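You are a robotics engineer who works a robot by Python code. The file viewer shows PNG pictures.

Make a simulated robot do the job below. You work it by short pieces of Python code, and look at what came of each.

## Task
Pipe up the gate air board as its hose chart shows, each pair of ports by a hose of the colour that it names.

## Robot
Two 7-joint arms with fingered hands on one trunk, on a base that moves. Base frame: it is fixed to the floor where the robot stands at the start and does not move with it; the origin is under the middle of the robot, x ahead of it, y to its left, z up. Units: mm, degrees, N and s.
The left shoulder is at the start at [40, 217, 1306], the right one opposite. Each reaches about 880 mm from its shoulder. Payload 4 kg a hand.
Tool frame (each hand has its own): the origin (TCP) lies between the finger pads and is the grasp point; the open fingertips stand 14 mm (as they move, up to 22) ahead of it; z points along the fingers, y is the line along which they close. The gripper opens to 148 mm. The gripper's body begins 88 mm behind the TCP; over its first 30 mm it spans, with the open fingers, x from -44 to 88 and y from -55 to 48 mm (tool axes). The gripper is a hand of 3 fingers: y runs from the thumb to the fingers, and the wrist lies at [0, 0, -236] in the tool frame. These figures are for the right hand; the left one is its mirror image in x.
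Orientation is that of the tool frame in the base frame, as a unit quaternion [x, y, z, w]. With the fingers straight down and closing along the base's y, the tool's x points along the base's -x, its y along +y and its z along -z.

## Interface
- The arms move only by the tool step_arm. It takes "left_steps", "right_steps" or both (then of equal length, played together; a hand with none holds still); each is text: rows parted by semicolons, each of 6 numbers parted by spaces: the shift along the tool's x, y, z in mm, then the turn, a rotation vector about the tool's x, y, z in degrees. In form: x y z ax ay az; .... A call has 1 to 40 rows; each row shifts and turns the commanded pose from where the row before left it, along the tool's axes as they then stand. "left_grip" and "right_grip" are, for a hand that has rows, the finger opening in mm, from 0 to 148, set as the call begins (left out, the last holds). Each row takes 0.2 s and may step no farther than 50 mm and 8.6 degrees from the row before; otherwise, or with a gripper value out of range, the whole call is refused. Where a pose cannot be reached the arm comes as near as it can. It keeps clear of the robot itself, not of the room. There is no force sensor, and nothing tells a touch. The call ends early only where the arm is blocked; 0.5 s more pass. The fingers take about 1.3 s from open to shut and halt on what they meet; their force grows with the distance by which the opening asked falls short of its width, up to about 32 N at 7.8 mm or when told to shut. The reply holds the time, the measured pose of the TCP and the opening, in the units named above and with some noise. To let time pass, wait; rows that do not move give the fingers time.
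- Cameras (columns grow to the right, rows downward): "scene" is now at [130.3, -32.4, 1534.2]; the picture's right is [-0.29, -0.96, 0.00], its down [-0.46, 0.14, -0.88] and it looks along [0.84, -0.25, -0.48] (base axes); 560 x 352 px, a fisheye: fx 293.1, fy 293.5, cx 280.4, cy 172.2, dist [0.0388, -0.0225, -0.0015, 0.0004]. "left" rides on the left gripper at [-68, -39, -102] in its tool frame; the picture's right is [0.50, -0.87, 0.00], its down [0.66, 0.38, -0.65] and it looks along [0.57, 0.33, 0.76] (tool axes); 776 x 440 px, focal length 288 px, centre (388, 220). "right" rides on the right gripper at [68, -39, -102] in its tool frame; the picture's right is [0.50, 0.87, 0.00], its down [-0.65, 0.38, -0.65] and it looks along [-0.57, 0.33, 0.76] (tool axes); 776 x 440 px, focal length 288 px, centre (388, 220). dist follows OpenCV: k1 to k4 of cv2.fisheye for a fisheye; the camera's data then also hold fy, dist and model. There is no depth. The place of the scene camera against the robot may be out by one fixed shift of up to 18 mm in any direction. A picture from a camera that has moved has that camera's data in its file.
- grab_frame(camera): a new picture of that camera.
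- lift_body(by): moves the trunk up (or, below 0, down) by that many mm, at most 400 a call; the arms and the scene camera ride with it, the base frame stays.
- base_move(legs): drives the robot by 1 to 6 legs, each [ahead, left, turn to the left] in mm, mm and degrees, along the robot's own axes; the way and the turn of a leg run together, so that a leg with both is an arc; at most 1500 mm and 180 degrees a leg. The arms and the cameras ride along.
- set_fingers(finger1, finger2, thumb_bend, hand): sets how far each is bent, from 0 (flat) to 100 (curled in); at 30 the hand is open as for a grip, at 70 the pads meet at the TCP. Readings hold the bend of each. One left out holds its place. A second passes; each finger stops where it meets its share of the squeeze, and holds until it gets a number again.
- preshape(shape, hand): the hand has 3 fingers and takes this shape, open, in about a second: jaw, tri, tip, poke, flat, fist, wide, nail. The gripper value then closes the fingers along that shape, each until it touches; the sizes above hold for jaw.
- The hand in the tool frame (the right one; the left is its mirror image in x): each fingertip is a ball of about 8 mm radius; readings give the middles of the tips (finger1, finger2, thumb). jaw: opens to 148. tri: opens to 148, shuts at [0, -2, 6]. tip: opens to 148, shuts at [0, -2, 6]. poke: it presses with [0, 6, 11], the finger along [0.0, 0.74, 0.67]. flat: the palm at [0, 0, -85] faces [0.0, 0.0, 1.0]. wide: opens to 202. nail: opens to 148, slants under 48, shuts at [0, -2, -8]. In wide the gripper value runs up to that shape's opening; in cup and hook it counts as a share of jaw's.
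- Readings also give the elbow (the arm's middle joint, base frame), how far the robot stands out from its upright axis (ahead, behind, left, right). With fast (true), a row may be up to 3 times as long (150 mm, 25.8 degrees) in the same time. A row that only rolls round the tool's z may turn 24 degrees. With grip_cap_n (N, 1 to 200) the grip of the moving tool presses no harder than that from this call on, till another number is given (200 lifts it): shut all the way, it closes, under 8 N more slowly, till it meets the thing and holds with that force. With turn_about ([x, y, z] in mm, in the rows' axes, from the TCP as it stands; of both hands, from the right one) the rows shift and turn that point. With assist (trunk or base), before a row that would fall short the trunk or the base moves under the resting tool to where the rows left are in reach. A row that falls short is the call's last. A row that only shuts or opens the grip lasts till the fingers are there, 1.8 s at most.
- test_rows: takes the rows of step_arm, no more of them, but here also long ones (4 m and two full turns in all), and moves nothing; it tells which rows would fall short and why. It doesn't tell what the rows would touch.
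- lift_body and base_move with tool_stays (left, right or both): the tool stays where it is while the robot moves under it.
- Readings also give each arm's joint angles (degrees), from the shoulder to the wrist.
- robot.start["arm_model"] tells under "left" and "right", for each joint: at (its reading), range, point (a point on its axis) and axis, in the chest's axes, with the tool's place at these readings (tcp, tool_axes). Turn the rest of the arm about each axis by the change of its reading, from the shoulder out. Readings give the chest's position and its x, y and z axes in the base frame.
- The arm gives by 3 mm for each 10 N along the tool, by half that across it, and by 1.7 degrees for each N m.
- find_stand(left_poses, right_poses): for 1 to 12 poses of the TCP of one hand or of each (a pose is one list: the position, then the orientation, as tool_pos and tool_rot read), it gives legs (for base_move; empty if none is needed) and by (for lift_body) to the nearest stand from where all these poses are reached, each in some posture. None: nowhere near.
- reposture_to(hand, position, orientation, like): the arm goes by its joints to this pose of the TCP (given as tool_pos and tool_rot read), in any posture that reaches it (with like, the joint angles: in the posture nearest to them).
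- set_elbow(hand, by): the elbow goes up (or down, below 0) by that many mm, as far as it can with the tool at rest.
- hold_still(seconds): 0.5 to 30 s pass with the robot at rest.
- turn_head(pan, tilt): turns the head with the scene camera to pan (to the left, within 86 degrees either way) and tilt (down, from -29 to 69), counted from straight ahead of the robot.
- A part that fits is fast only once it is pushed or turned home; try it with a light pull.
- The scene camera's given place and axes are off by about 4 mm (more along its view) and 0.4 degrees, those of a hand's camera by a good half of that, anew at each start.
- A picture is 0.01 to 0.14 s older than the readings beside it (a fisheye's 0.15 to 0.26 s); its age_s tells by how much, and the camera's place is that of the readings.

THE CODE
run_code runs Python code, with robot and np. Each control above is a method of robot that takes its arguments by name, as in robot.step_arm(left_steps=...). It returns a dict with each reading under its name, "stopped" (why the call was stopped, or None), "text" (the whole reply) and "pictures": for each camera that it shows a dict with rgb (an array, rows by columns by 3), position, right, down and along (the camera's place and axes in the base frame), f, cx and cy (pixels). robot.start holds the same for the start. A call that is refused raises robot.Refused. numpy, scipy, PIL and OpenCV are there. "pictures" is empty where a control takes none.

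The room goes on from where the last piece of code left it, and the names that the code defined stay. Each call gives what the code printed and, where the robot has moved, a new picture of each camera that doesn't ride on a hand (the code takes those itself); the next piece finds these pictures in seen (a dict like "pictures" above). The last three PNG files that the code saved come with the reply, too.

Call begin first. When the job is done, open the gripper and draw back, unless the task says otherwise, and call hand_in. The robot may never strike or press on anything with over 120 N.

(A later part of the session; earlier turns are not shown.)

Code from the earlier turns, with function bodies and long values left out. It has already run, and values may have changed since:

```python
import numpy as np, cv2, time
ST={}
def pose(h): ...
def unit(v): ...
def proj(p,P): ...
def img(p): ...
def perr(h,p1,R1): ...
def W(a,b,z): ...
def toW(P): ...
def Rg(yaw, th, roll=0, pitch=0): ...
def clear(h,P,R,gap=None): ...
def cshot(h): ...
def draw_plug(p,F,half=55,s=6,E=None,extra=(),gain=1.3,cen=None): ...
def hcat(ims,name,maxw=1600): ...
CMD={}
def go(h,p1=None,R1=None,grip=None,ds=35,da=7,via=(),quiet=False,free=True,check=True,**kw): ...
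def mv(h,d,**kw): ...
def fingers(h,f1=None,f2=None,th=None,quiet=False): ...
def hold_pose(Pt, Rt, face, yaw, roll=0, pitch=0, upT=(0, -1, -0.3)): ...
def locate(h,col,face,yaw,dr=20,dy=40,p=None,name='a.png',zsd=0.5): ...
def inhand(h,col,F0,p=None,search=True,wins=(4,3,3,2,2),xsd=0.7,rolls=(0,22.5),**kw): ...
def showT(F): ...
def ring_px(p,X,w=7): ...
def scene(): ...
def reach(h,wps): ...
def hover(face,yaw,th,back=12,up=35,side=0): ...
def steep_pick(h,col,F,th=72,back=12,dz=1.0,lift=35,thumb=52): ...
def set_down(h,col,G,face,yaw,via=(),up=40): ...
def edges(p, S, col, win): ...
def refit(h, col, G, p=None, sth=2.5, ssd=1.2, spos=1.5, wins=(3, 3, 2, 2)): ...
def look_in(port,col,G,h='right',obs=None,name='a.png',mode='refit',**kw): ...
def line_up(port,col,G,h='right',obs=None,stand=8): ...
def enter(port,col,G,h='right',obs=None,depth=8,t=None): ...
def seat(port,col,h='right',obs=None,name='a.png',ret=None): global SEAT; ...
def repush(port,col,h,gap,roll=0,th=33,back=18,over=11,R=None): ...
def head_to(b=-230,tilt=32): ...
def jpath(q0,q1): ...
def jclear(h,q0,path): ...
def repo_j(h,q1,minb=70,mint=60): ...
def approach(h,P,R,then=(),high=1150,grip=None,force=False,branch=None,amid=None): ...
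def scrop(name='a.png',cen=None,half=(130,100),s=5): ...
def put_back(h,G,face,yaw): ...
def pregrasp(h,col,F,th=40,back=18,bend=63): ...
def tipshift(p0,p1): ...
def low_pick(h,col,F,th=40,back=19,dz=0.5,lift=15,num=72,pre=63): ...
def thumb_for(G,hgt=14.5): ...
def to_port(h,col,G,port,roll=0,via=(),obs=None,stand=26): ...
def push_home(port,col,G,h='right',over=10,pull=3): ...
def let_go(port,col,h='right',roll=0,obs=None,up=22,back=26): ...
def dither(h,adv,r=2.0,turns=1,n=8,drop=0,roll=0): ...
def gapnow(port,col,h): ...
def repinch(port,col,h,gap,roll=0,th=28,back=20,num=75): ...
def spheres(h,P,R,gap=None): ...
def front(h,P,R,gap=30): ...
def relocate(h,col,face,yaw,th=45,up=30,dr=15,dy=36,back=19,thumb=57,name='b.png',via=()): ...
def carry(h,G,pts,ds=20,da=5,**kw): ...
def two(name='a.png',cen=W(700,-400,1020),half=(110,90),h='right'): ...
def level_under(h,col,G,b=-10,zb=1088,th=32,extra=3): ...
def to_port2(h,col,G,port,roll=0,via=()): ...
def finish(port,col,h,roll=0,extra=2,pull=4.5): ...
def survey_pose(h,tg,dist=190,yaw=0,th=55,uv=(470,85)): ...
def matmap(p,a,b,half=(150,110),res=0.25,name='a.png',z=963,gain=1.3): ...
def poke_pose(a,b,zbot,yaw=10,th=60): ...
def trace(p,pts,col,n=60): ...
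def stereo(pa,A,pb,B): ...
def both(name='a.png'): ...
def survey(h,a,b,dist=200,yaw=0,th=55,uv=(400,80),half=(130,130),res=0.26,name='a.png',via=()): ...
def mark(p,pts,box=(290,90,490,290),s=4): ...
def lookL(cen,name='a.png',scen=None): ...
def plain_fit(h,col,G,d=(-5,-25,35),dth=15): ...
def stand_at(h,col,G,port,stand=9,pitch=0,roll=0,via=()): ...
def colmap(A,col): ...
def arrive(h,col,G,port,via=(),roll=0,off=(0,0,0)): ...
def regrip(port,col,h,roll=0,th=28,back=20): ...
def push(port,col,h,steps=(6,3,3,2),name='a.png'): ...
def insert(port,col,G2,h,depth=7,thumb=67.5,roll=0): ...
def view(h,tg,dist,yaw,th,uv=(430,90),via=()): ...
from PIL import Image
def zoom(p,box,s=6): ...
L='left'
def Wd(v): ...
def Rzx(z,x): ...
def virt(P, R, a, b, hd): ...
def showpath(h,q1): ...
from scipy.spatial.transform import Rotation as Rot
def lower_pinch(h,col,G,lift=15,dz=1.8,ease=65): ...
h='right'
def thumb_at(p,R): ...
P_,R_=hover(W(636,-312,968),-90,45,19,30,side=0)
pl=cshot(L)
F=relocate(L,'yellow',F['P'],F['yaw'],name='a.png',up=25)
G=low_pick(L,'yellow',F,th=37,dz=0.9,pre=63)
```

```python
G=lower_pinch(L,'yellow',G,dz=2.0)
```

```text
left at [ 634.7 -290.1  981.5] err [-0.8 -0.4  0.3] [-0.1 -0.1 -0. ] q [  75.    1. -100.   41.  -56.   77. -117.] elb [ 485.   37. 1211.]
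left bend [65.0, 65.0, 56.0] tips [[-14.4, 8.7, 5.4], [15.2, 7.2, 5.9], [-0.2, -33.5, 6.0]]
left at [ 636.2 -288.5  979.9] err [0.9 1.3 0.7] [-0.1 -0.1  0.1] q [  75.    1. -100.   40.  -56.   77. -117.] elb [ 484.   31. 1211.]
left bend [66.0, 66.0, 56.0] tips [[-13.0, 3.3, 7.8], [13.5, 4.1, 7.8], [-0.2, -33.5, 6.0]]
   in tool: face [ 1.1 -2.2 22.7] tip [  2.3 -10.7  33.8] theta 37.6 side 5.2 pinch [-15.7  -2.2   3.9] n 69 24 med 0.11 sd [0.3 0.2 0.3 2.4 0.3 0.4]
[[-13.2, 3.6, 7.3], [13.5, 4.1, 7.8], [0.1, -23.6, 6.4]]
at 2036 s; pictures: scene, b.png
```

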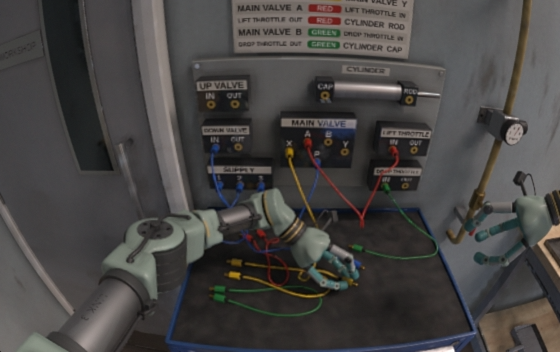

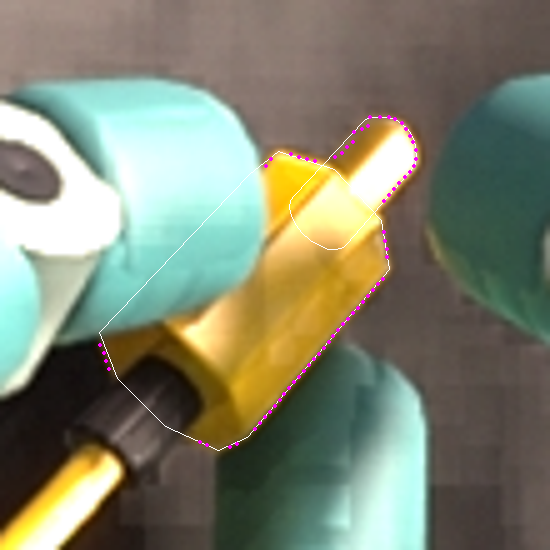

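```python
def lower_pinch(h,col,G,lift=15,dz=1.8,ease=65,shift=0,num=72):
    mv(h,Wd((0,0,-lift)),ds=6,quiet=True)
    fingers(h,ease,ease,57,quiet=True)
    z=CMD[h][1][:,2].copy(); z[2]=0; z=unit(z)
    if shift: mv(h,z*shift,ds=6,free=False,quiet=True)
    mv(h,Wd((0,0,-dz)),ds=6,free=False)
    fingers(h,num,num)
    mv(h,Wd((0,0,lift+dz)),ds=6,quiet=True)
    fingers(h,th=62,quiet=True)
    p,G1=inhand(h,col,(G['Pt']-shift*G['Rt'][:,0],G['Rt']),dp=4,dx=0,dth=15,dsd=5); showT(G1); print(ST[h+'_fingertips'])
    draw_plug(p,G1,55,5,G1['E'][0],gain=1.5).save('b.png')
    return G1
G=lower_pinch(L,'yellow',G,dz=2.3,shift=-5,num=73)
```

```text
left at [ 635.8 -283.6  979.1] err [-0.8  1.3  0.3] [-0.  -0.1  0.1] q [  75.    2. -100.   41.  -57.   77. -117.] elb [ 482.   39. 1210.]
left bend [67.0, 67.0, 56.0] tips [[-13.3, 2.3, 6.9], [13.3, 2.0, 7.0], [0.4, -33.6, 5.4]]
   in tool: face [ 0.5 -1.7 15.3] tip [  1.8 -10.8  25.8] theta 41.0 side 5.6 pinch [-8.8 -1.   2.4] n 73 26 med 0.25 sd [0.3 0.2 0.3 2.6 0.5 0.3]
[[-13.3, 2.3, 6.9], [13.3, 2.0, 7.0], [0.1, -23.4, 6.3]]
at 2049 s; pictures: scene, b.png
```

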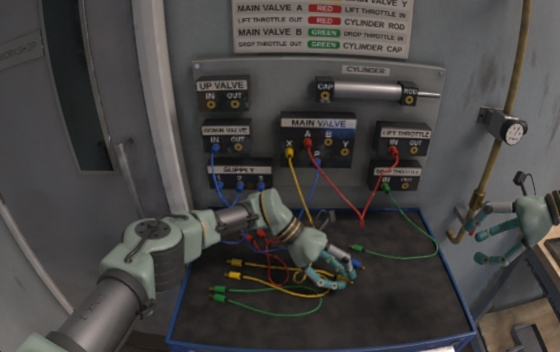

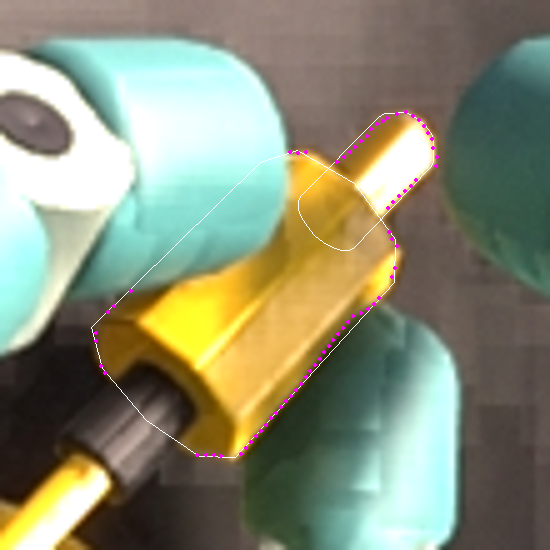

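```python
P_,R_=hold_pose(G['Pt'],G['Rt'],W(640,-305,980),-100,0)
go(L,P_,R_,ds=8,da=4)
P_,R_=hold_pose(G['Pt'],G['Rt'],W(640,-305,969),-100,0)
print(clear(L,P_,R_))
go(L,P_,R_,ds=6)
fingers(L,60,60,55)
P_,R_=hover(W(638,-300,968),-105,42,19,24,side=-3)
go(L,P_,R_,ds=12,da=5)
robot.hold_still(seconds=3)
F=locate(L,'yellow',W(638,-300,968),-108,dr=16,dy=30,name='a.png')
robot.hold_still(seconds=2)
F=locate(L,'yellow',F['P'],F['yaw'],dr=6,dy=10,name='a.png')
img(F['pic']).resize((1164,660),Image.BICUBIC).save('l.png')
```

```text
left at [ 640.  -292.4  988.2] err [-1.1 -0.  -0.5] [ 0.3  0.  -0. ] q [  80.   12. -106.   71.  -58.   39.  -75.] elb [ 489.  101. 1240.]
{'board': 116.0, 'table': -0.7}
left at [ 639.6 -291.5  978.3] err [-1.4  0.9  0.6] [ 0.3  0.  -0. ] q [  79.   11. -106.   70.  -58.   39.  -76.] elb [ 486.  100. 1233.]
left bend [60.0, 60.0, 55.0] tips [[-23.2, 11.7, 7.1], [22.8, 10.0, 8.3], [0.3, -35.8, 4.9]]
left at [ 638.7 -283.8 1005. ] err [-0.5  0.2  0.4] [-0.   0.2  0.2] q [  81.    8. -103.   59.  -57.   60.  -94.] elb [ 493.   79. 1249.]
score 1.04 face [ 633.6 -293.4  968. ] yaw -130.1 pitch 0.1 n 49 15 med 0.15 inl 0.98 sd [0.1 0.1 0.2 1.9 0.4 0.2]
score 1.05 face [ 633.6 -293.4  968. ] yaw -130.0 pitch 0.1 n 50 16 med 0.17 inl 1.00 sd [0.1 0.1 0.2 1.9 0.4 0.3]
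at 2064 s; pictures: scene, a.png, l.png
```

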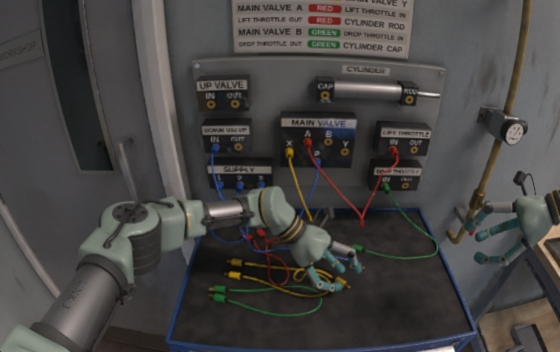

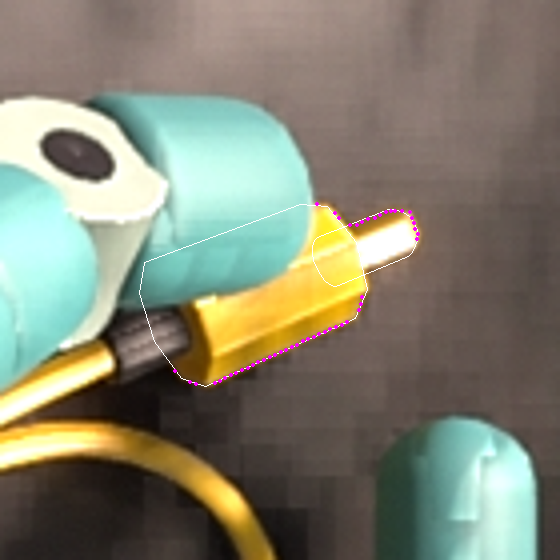

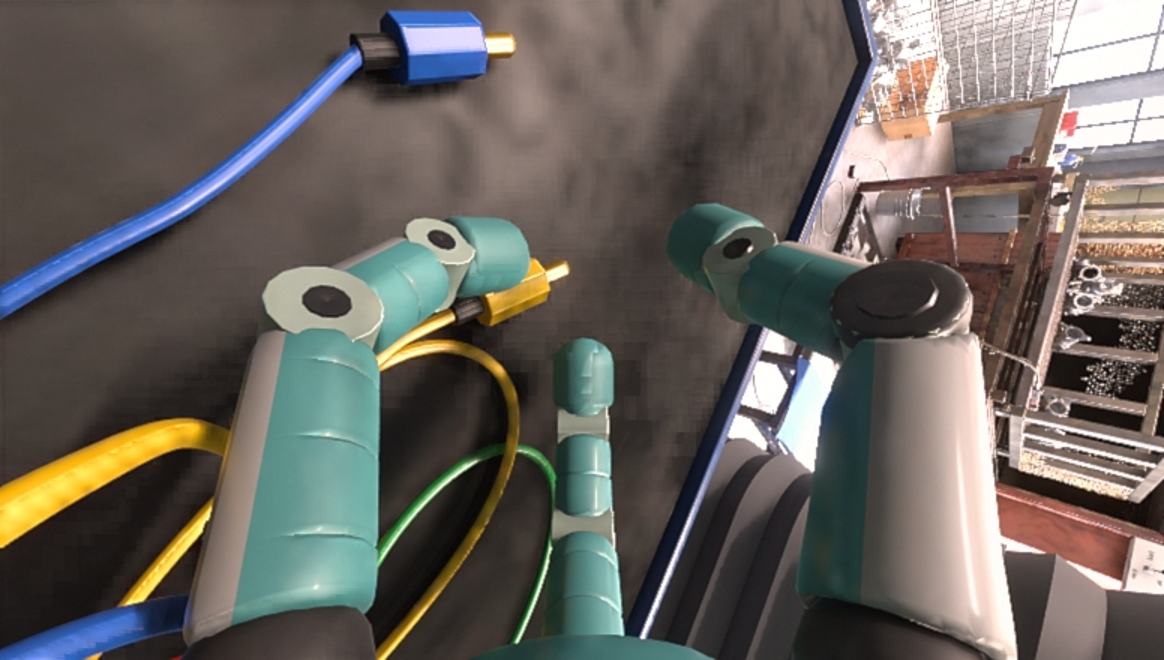

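```python
F=relocate(L,'yellow',F['P'],F['yaw'],th=62,up=25,back=12,name='a.png')
G=steep_pick(L,'yellow',F,th=64,back=11,dz=1.3,lift=10)
print(ST['left_fingertips'])
set_down(L,'yellow',G,W(659,-306,968),-70,up=10)
P_,R_=hover(W(657,-304,968),-78,42,19,28,side=-3)
go(L,P_,R_,ds=15,da=5)
pl=cshot(L); img(pl).resize((1164,660),Image.BICUBIC).save('l.png')
F=locate(L,'yellow',W(657,-304,968),-80,dr=16,dy=40,p=pl,name='a.png')
```

```text
left at [ 630.8 -284.9 1004. ] err [ 0.4 -0.1  0.3] [-0.  -0.  -0.1] q [  88.   -9. -115.   39.  -68.   87. -119.] elb [ 489.  -28. 1286.]
score 1.26 face [ 635.  -291.6  968. ] yaw -130.5 pitch -0.2 n 60 22 med 0.15 inl 0.98 sd [0.1 0.1 0.2 1.9 0.4 0.3]
left at [ 638.8 -290.5  979.3] err [ 1.7 -1.4 -0.4] [-0.1  0.3 -0. ] q [  85.  -13. -116.   29.  -69.   89. -124.] elb [ 478.  -52. 1263.]
left bend [65.0, 66.0, 52.0] tips [[-13.3, 5.6, 8.1], [13.4, 6.8, 7.4], [0.6, -41.0, 6.7]]
   in tool: face [-1.3 -1.6 13.3] tip [ -1.2 -14.1  19.5] theta 63.4 side 0.4 pinch [-10.2  -0.1   1.1] n 70 42 med 0.12 sd [0.2 0.1 0.3 1.5 0.8 0.2]
[[-15.5, 7.4, 8.1], [13.4, 6.8, 7.4], [0.6, -41.0, 6.7]]
left at [ 654.3 -298.9  991.1] err [-0.9  0.7  0.4] [ 0.1  0.3 -0.1] q [  98.   -3. -127.   73.  -76.   36.  -14.] elb [ 493.   11. 1343.]
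   in tool: face [-1.4 -1.  13.8] tip [ -1.2 -13.6  19.9] theta 64.0 side 0.8 pinch [-9.9  0.8  1.8] n 86 41 med 0.15 sd [0.2 0.2 0.4 2.  0.7 0.5]
left at [ 650.9 -288.1 1009.3] err [0.1 1.1 0.7] [ 0.1 -0.3  0.2] q [  88.   13. -114.   83.  -76.   21.  -28.] elb [ 492.  114. 1286.]
score 1.37 face [ 642.3 -297.8  968. ] yaw -120.5 pitch -0.4 n 60 22 med 0.15 inl 0.90 sd [0.1 0.1 0.2 1.4 0.4 0.2]
at 2084 s; pictures: scene, b.png, l.png, a.png
```

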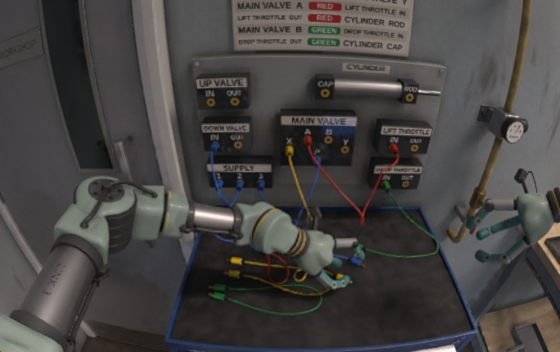

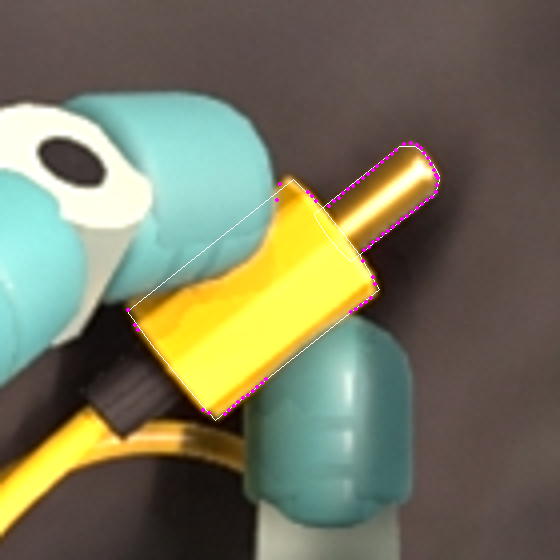

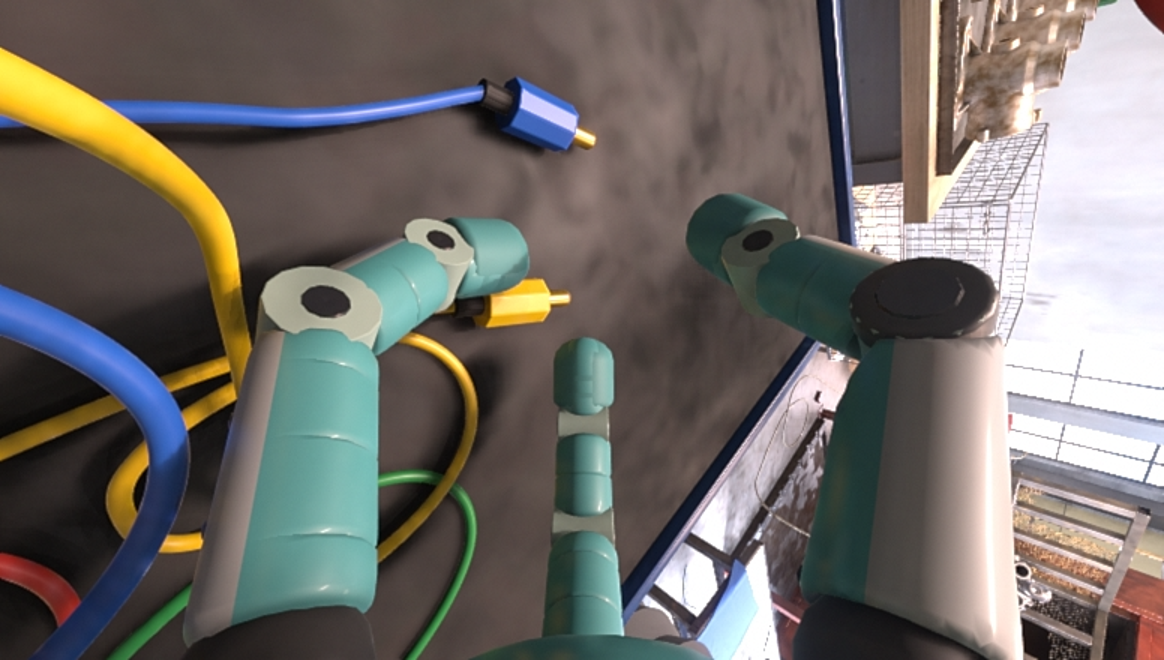

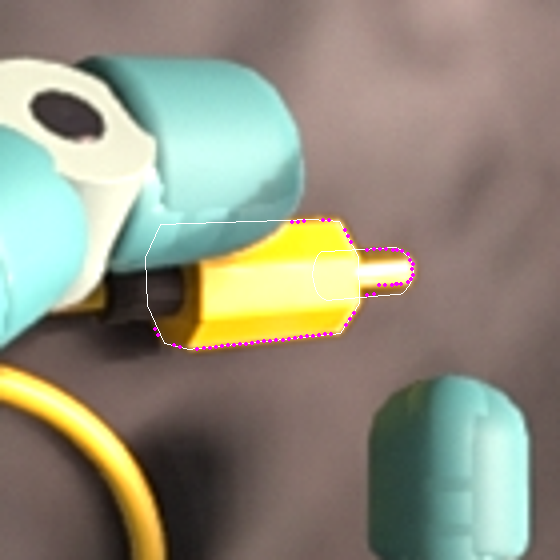

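```python
F=relocate(L,'yellow',F['P'],F['yaw'],th=62,up=25,back=12,name='a.png')
G=steep_pick(L,'yellow',F,th=62,back=13,dz=1.2,lift=10)
print(ST['left_fingertips'])
go(h,W(560,-620,1180),Rg(60,45),ds=30)
carry(L,G,[(590,-325,1020,-125),(540,-350,1040,-135)],ds=12)
pr=cshot(h); pl=cshot(L)
hcat([img(pl),img(pr)],'r.png'); scene(); scrop('a.png')
```

```text
left at [ 639.1 -290.6 1003.8] err [ 1.3 -0.8  0.1] [-0.  -0.   0.1] q [  88.   -5. -111.   46.  -70.   79. -103.] elb [ 491.  -10. 1284.]
score 1.50 face [ 644.4 -296.8  967.9] yaw -120.6 pitch -0.5 n 79 39 med 0.20 inl 0.85 sd [0.1 0.1 0.2 1.9 0.5 0.3]
left at [ 647.3 -290.9  981.2] err [0.  1.  1.3] [-0.2 -0.1  0.2] q [  85.   -8. -111.   38.  -71.   81. -109.] elb [ 485.  -24. 1261.]
left bend [69.0, 64.0, 52.0] tips [[-9.3, 2.4, 6.1], [16.7, 6.6, 8.3], [0.1, -40.7, 5.4]]
   in tool: face [ 5.  -6.  17.1] tip [  7.  -18.3  23.4] theta 63.0 side 8.3 pinch [-13.9  -0.1   4.1] n 79 39 med 0.11 sd [0.2 0.  0.3 1.5 0.5 0.4]
[[-9.3, 2.4, 6.1], [16.7, 6.6, 8.3], [0.1, -40.7, 5.4]]
right at [ 560.2 -622.1 1179.8] err [ 0.2 -2.1 -0.2] [-0.   0.  -0.1] q [ 77.  85. -67.  87. -80.  90. -86.] elb [ 196. -741. 1308.]
left at [ 562.  -335.4 1057. ] err [11.5  5.7  4.2] [-2.3  4.4  2.3] q [  94.    1. -107.   76.  -72.   61.  -81.] elb [ 500.   32. 1329.]
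  (off by [10.   8.   4.2] [-3.2  3.8  2.3] : resync)
at 2100 s; pictures: scene, b.png, r.png, a.png
```

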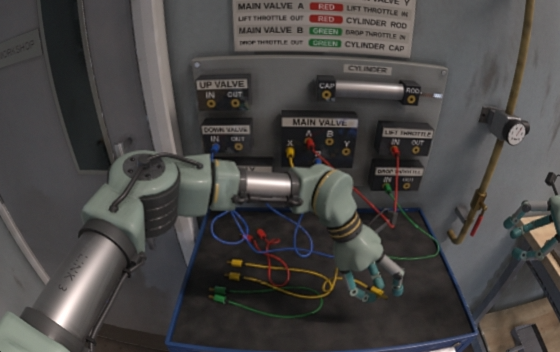

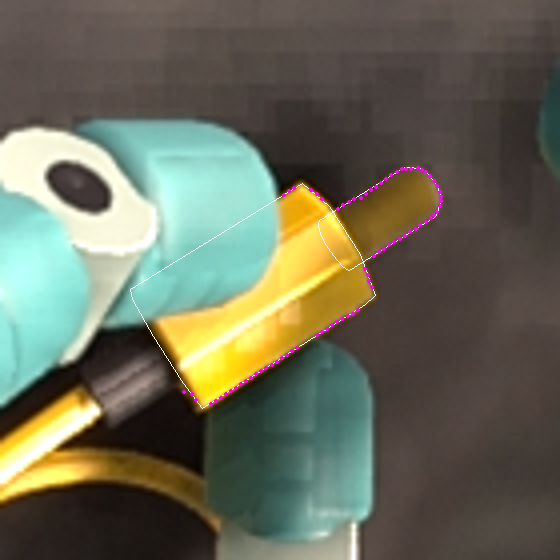

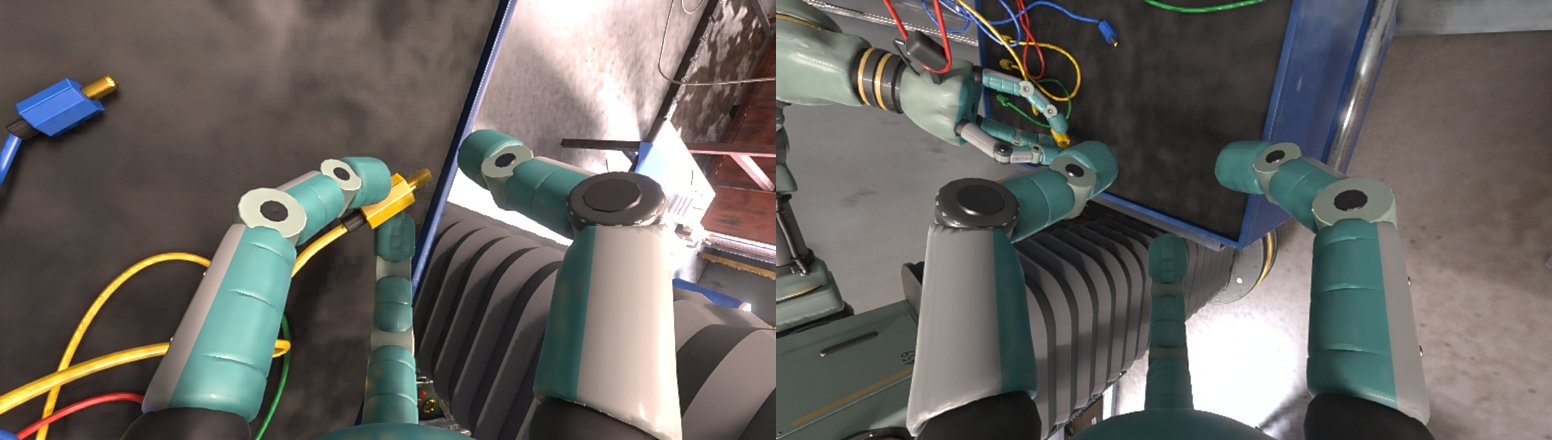

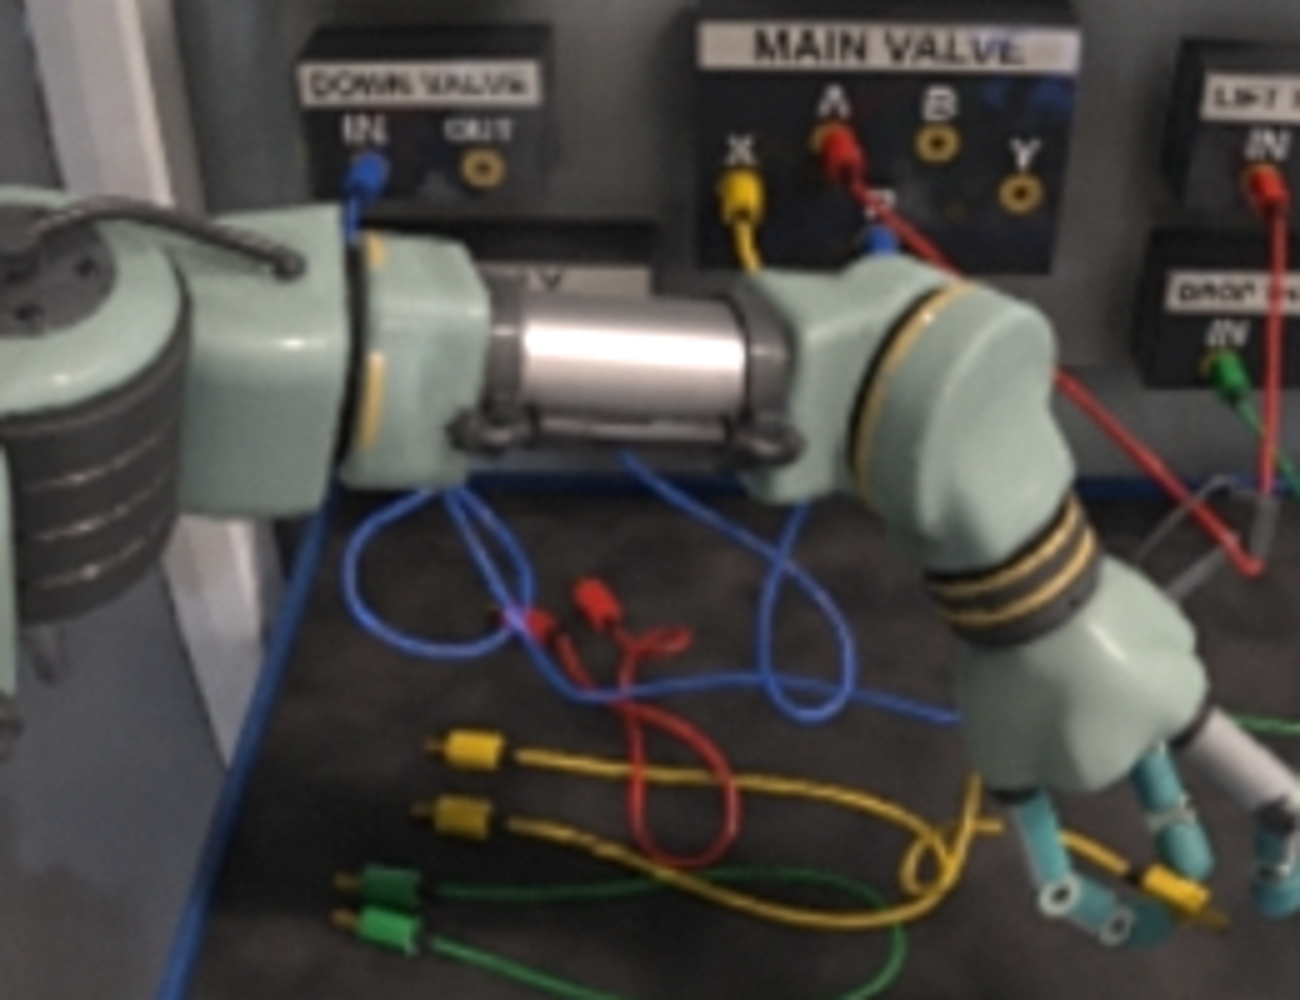

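```python
P0,R0=CMD[L]
go(L,P0+Wd((45,20,-15)),R0,ds=10)
pr=cshot(h)
zoom(pr,(60,0,360,170),5).save('r.png'); scene(); scrop('a.png')
P0,R0=CMD[L]; print('camera at',toW(P0+R0@np.array([-68,-39,-102])))
```

```text
left at [ 595.9 -322.3 1042.1] err [-11.1  -6.8   0.1] [ 2.3 -4.4 -2.3] q [  93.   -1. -108.   67.  -73.   65.  -91.] elb [ 495.   20. 1321.]
  (off by [-9.4 -9.   0.1] [ 3.2 -3.8 -2.3] : resync)
camera at [ 645.3 -341.7 1159.3]
at 2102 s; pictures: scene, r.png, a.png
```

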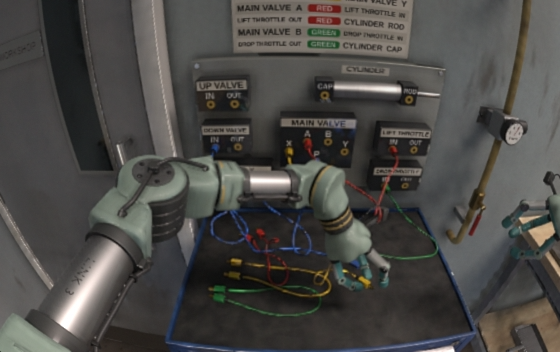

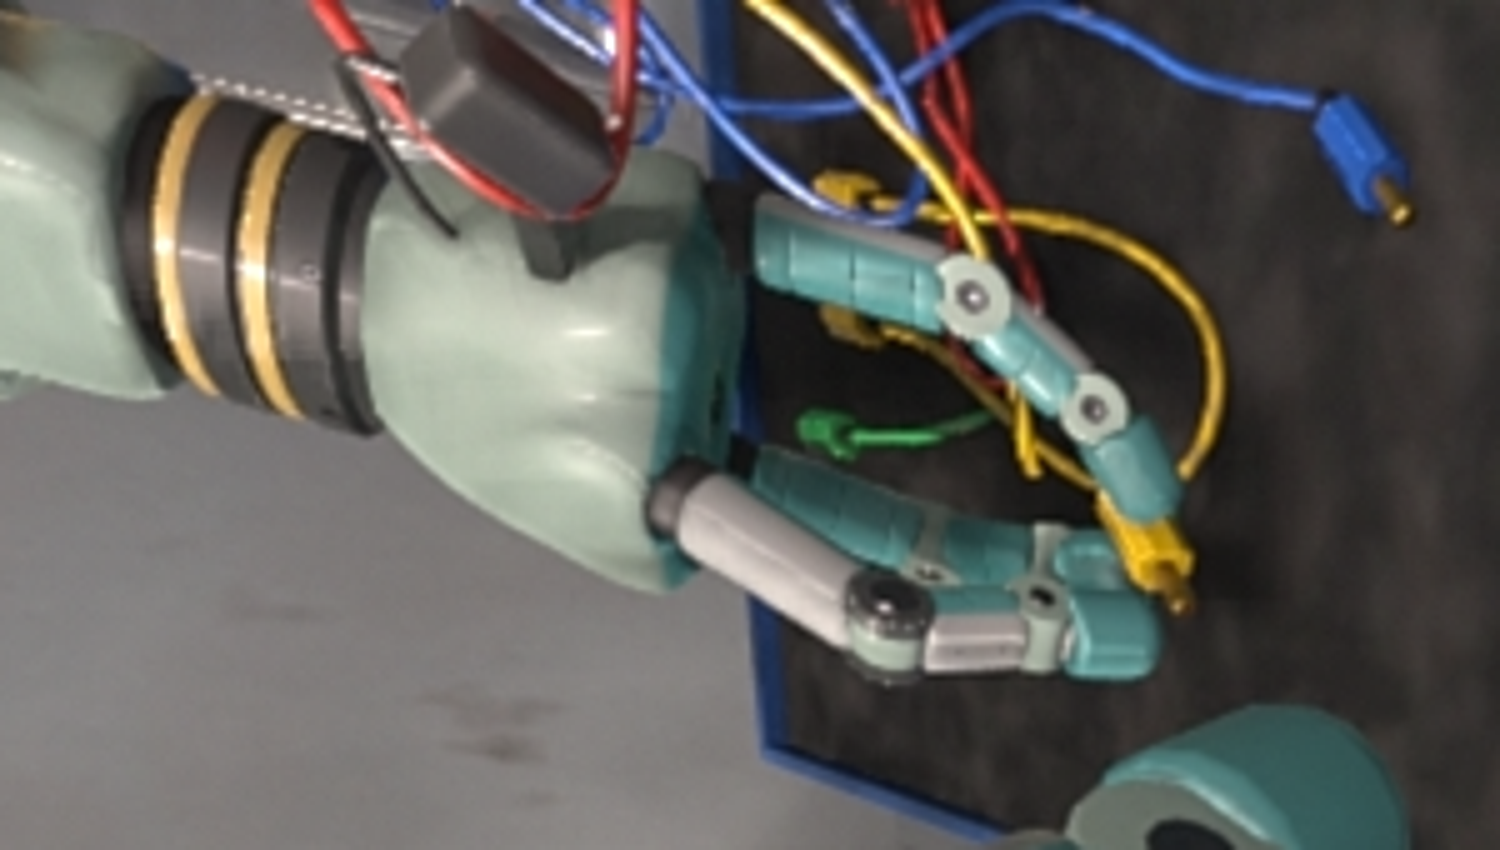

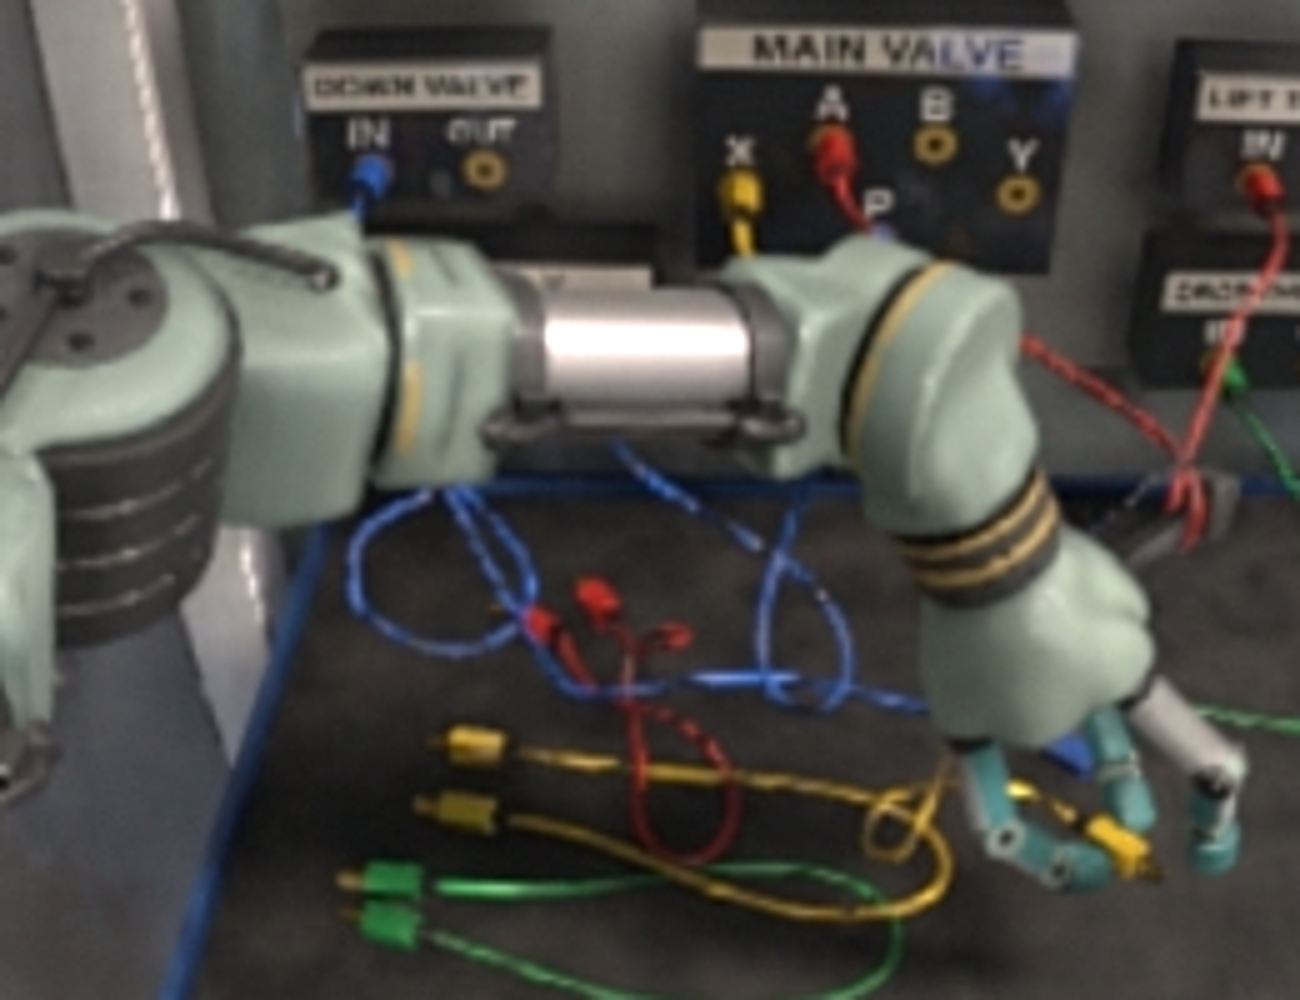

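```python
P0,R0=CMD[L]
ims=[]
for d in [(30,20,-12),(35,50,-15)]:
    go(L,P0+Wd(d),R0,ds=10)
    pr=cshot(h); ims.append(zoom(pr,(60,0,360,170),3))
hcat(ims,'r.png'); scene(); scrop('a.png')
```

```text
left at [ 626.  -302.4 1030.4] err [ 0.1 -0.2  0.3] [0. 0. 0.] q [  91.   -1. -108.   60.  -72.   69. -100.] elb [ 495.   24. 1308.]
left at [ 631.4 -272.2 1028.2] err [0.5 0.1 1.1] [0. 0. 0.] q [  91.    3. -108.   62.  -72.   69. -102.] elb [ 495.   48. 1304.]
at 2107 s; pictures: scene, r.png, a.png
```

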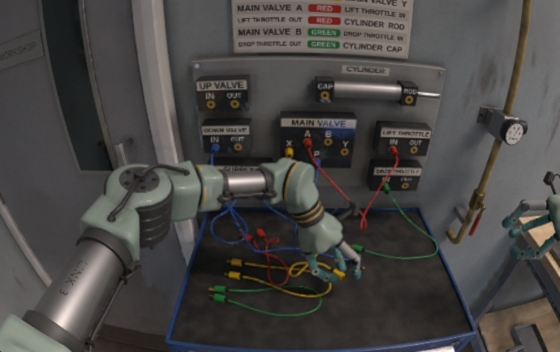

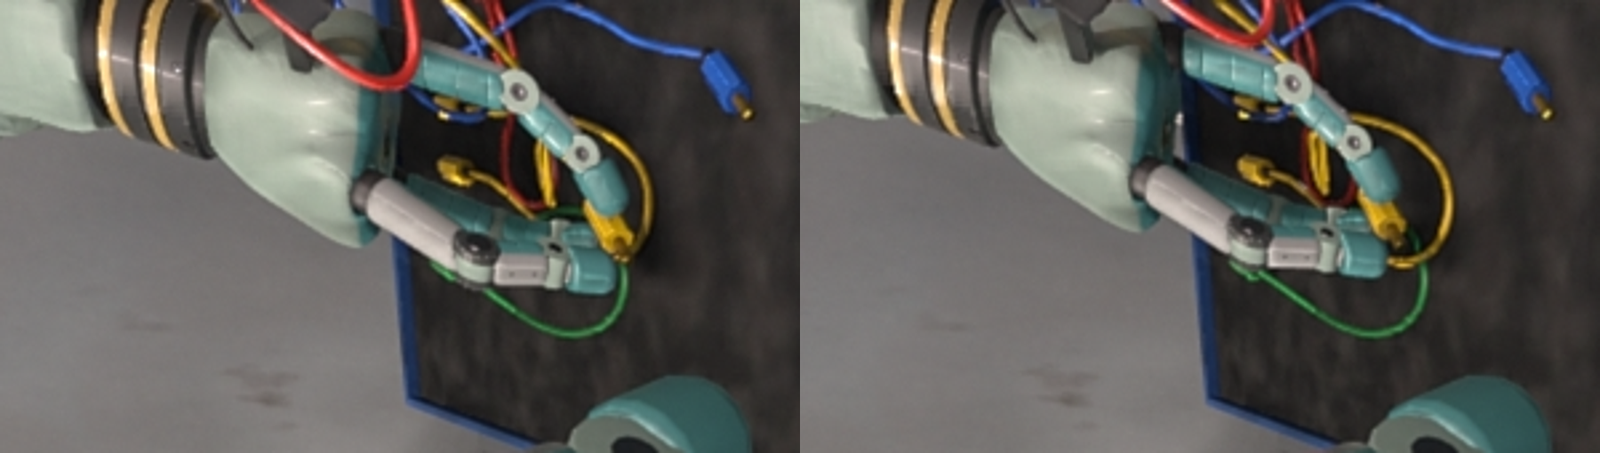

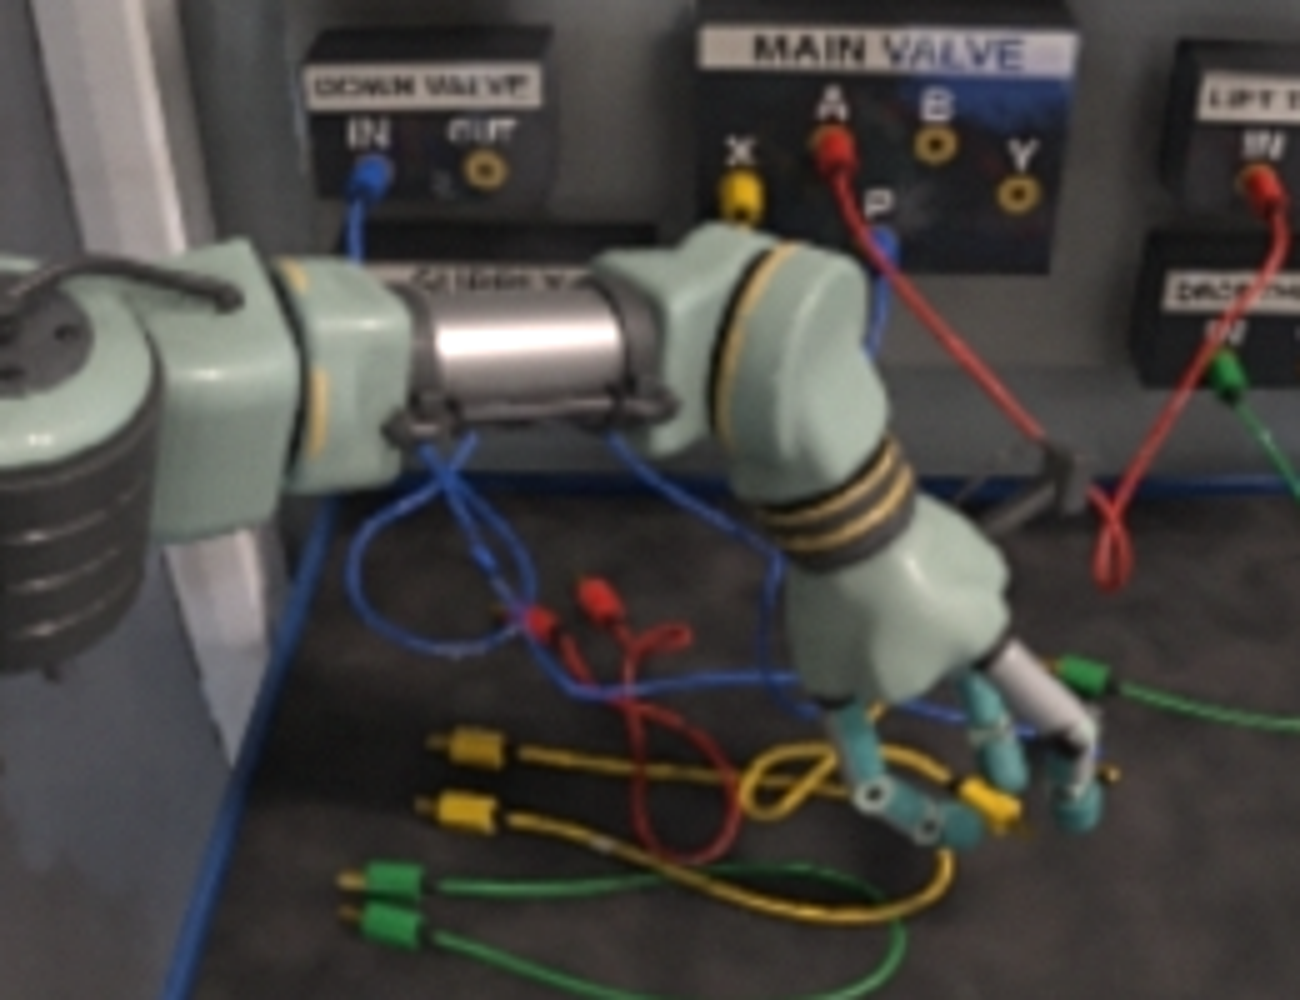

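```python
def plug_world(h,G,meas=False):
    P,R=pose(h) if meas else CMD[h]
    return P+R@G['Pt'], R@G['Rt']
def stem_pose(o,face,ax,d=15,roll=0):
    z=-unit(ax); up=np.array([0,0,1.]); up=unit(up-z*(up@z))
    up=Rot.from_rotvec(z*np.radians(roll)).as_matrix()@up
    c=np.array([0.866 if o=='right' else -0.866,-0.5,0]); zt=np.array([0,0,1.])
    Rr=np.c_[up,np.cross(z,up),z]@np.c_[c,np.cross(zt,c),zt].T
    return face+unit(ax)*d,Rr
p,G=inhand(L,'yellow',(G['Pt'],G['Rt']),dp=4,dx=0,dth=15,dsd=8); showT(G)
Ph,Rh=hold_pose(G['Pt'],G['Rt'],W(560,-250,1060),-90,0,10)
ax=Rh@G['Rt'][:,0]; print('axis',toW(ax)-toW(np.zeros(3)))
print(reach(L,[(W(590,-255,1040),Rg(-115,60)),(Ph,Rh)])[:200])
Ps,Rs=stem_pose('right',W(560,-250,1060),ax,60)
print(reach('right',[(Ps,Rs)])[:200], clear('right',Ps,Rs))
```

```text
in tool: face [ 5.1 -5.7 17.5] tip [  7.3 -17.9  23.8] theta 62.6 side 8.9 pinch [-13.8  -0.1   4.5] n 59 33 med 0.18 sd [0.2 0.1 0.4 1.6 0.2 0.6]
axis [ 0.  -1.  -0.2]
every row is in reach
left fingertips at the last pose, as now bent (base frame): [[610.0, -110.0, 1071.0], [584.0, -116.0, 1063.0], [612.0, -152.0, 1083.0]]
right hand would fall short: row 5 (row 5: joint 7 at its end (1 is at the shoulder); short by 17.0 mm and 5.0 degrees; another posture of the arm reaches the last pose; with assist the robot looks fo {'board': 228.5, 'table': -11.4}
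at 2107 s; pictures: scene
```

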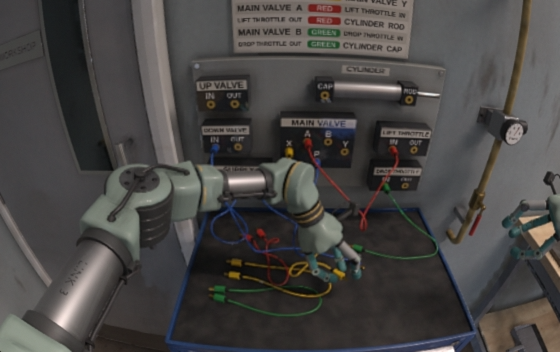

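```python
FC=W(560,-250,1065)
Ph,Rh=hold_pose(G['Pt'],G['Rt'],FC,-90,0,-12)
ax=Rh@G['Rt'][:,0]; print('axis',toW(ax)-toW(np.zeros(3)))
print(reach(L,[(W(590,-255,1040),Rg(-115,60)),(Ph,Rh)])[:100])
print(ST['right_joint angles'])
for rl in (0,120,-120):
    Ps,Rs=stem_pose('right',FC,ax,60,rl)
    P2,_=stem_pose('right',FC,ax,15,rl)
    print(rl,'cam',toW(P2+Rs@np.array([68,-39,-102])),reach('right',[(Ps,Rs),(P2,Rs)])[:130], clear('right',Ps,Rs))
```

```text
axis [ 0.  -1.   0.2]
every row is in reach
left fingertips at the last pose, as now bent (base frame): [[609.0, -107.0, 1
[76.3, 85.1, -67.5, 86.8, -79.5, 89.1, -86.8]
0 cam [ 560.2 -348.1 1166. ] every row is in reach
right fingertips at the last pose, as now bent (base frame): [[629.0, -124.0, 1082.0], [604.0, -140.0, 1034. {'board': 228.5, 'table': 65.8}
120 cam [ 627.8 -372.6 1050.8] every row is in reach
right fingertips at the last pose, as now bent (base frame): [[604.0, -140.0, 1035.0], [574.0, -136.0, 1082. {'board': 197.0, 'table': 65.5}
-120 cam [ 492.  -372.6 1051.2] every row is in reach
right fingertips at the last pose, as now bent (base frame): [[574.0, -136.0, 1081.0], [629.0, -124.0, 1082. {'board': 228.5, 'table': 64.9}
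at 2107 s; pictures: scene
```

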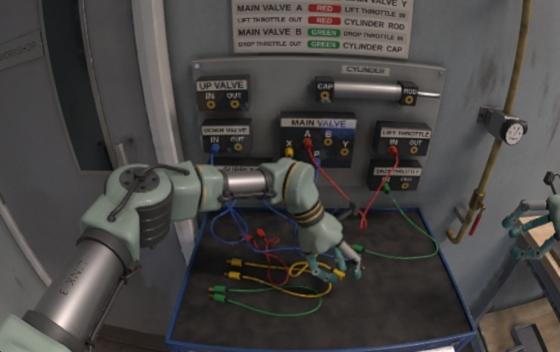

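```python
go(L,Ph,Rh,via=[(W(590,-245,1040),Rg(-115,60))],ds=14,da=5)
p,G=inhand(L,'yellow',(G['Pt'],G['Rt']),dp=4,dx=0,dth=15,dsd=8); showT(G)
Pw,Rw=plug_world(L,G); ax=Rw[:,0]
fingers(h,58,58,58,quiet=True)
Ps,Rs=stem_pose(h,Pw,ax,60)
go(h,Ps,Rs,via=[(Ps+Wd((0,-80,30)),Rs)],ds=25,da=6)
pr=cshot(h); pl=cshot(L)
Pm,Rm=plug_world(L,G,True)
hcat([img(pl),img(pr)],'r.png')
mark(pr,[Pm,Pm+Rm[:,0]*14,Pm-Rm[:,0]*24],box=(288,60,488,260),s=4).save('a.png') if False else None
print([np.round(proj(pr,x),1) for x in (Pm,Pm+Rm[:,0]*14)])
Fq=dict(G); Fq['P']=Pm; Fq['R']=Rm
draw_plug(pr,Fq,60,6).save('a.png')
```

```text
left at [ 560.9 -233.3 1075.2] err [-0.   0.6  0.1] [ 0.1  0.1 -0.5] q [ 104.   21. -118.  115. -122.   31.   19.] elb [ 474.  162. 1376.]
   in tool: face [ 5.2 -5.3 17.9] tip [  7.1 -17.6  24.3] theta 62.7 side 7.9 pinch [-13.7   0.6   5. ] n 76 39 med 0.17 sd [0.1 0.2 0.4 1.6 0.5 0.5]
right at [ 560.6 -307.6 1075.9] err [-0.2  0.9 -1.2] [ 0.   0.1 -0.4] q [  40.   53.  -48.   93.  -62.   72. -163.] elb [ 306. -656. 1143.]
[array([391.4, 141. ]), array([391.6, 152.3])]
at 2117 s; pictures: scene, r.png, a.png
```

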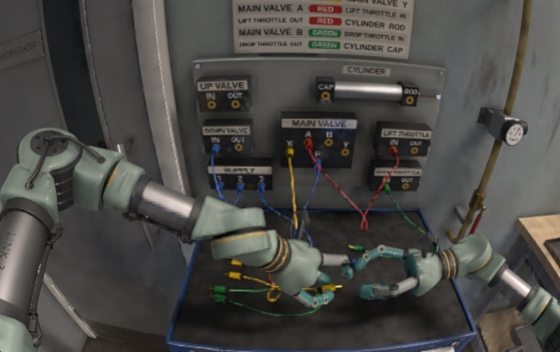

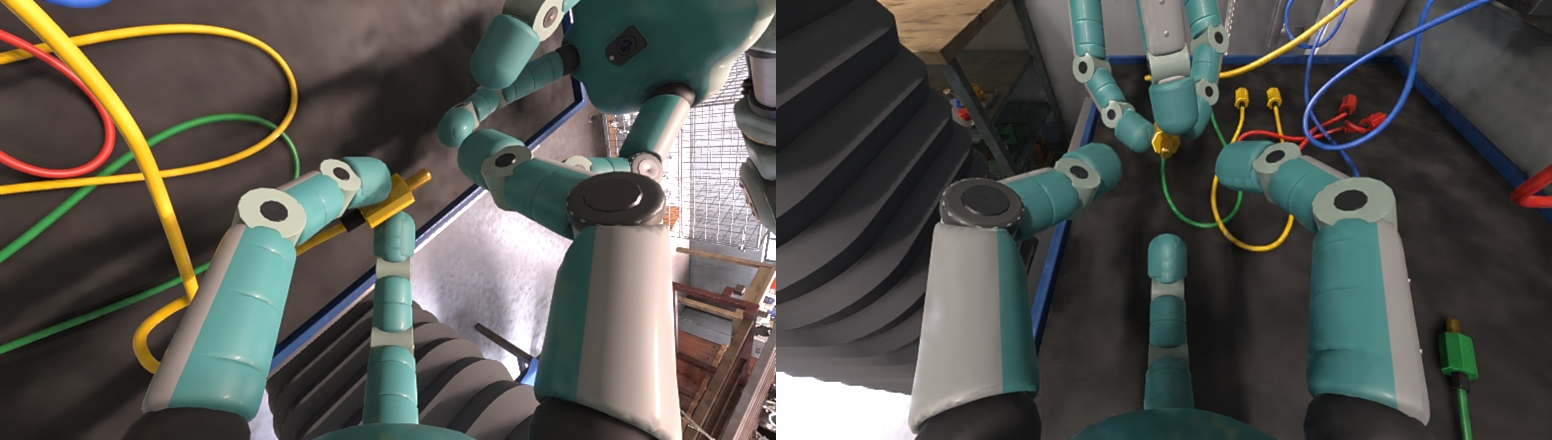

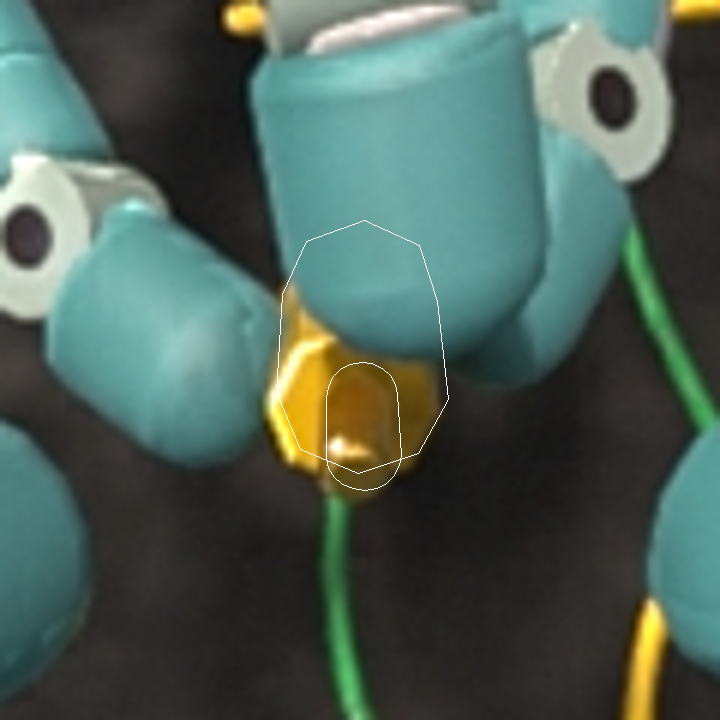

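```python
fingers(L,th=45,quiet=True)
Pm,Rm=plug_world(L,G,True)
Ps,Rs=stem_pose(h,Pm,Rm[:,0],14.5)
fingers(h,61,61,61,quiet=True)
go(h,Ps,Rs,ds=10)
p1=cshot(h)
fingers(h,73,73,73)
pr=cshot(h); pl=cshot(L)
print(toW(perr(L,*CMD[L])[0])-toW(np.zeros(3)),toW(perr(h,*CMD[h])[0])-toW(np.zeros(3)))
hcat([zoom(p1,(308,100,468,260),3),zoom(pr,(308,100,468,260),3),zoom(pl,(328,110,488,270),3)],'r.png')
```

```text
right at [ 560.1 -263.5 1065.3] err [-0.2  0.1 -1.3] [0.4 0.1 0. ] q [  40.   48.  -50.   96.  -64.   66. -157.] elb [ 316. -636. 1119.]
right bend [68.0, 71.0, 74.0] tips [[8.5, 5.6, 7.8], [-6.5, 2.3, 6.0], [0.2, -0.3, 1.9]]
[ 0.2  0.2 -0.8] [-0.5 -0.3 -0.2]
at 2125 s; pictures: scene, r.png
```

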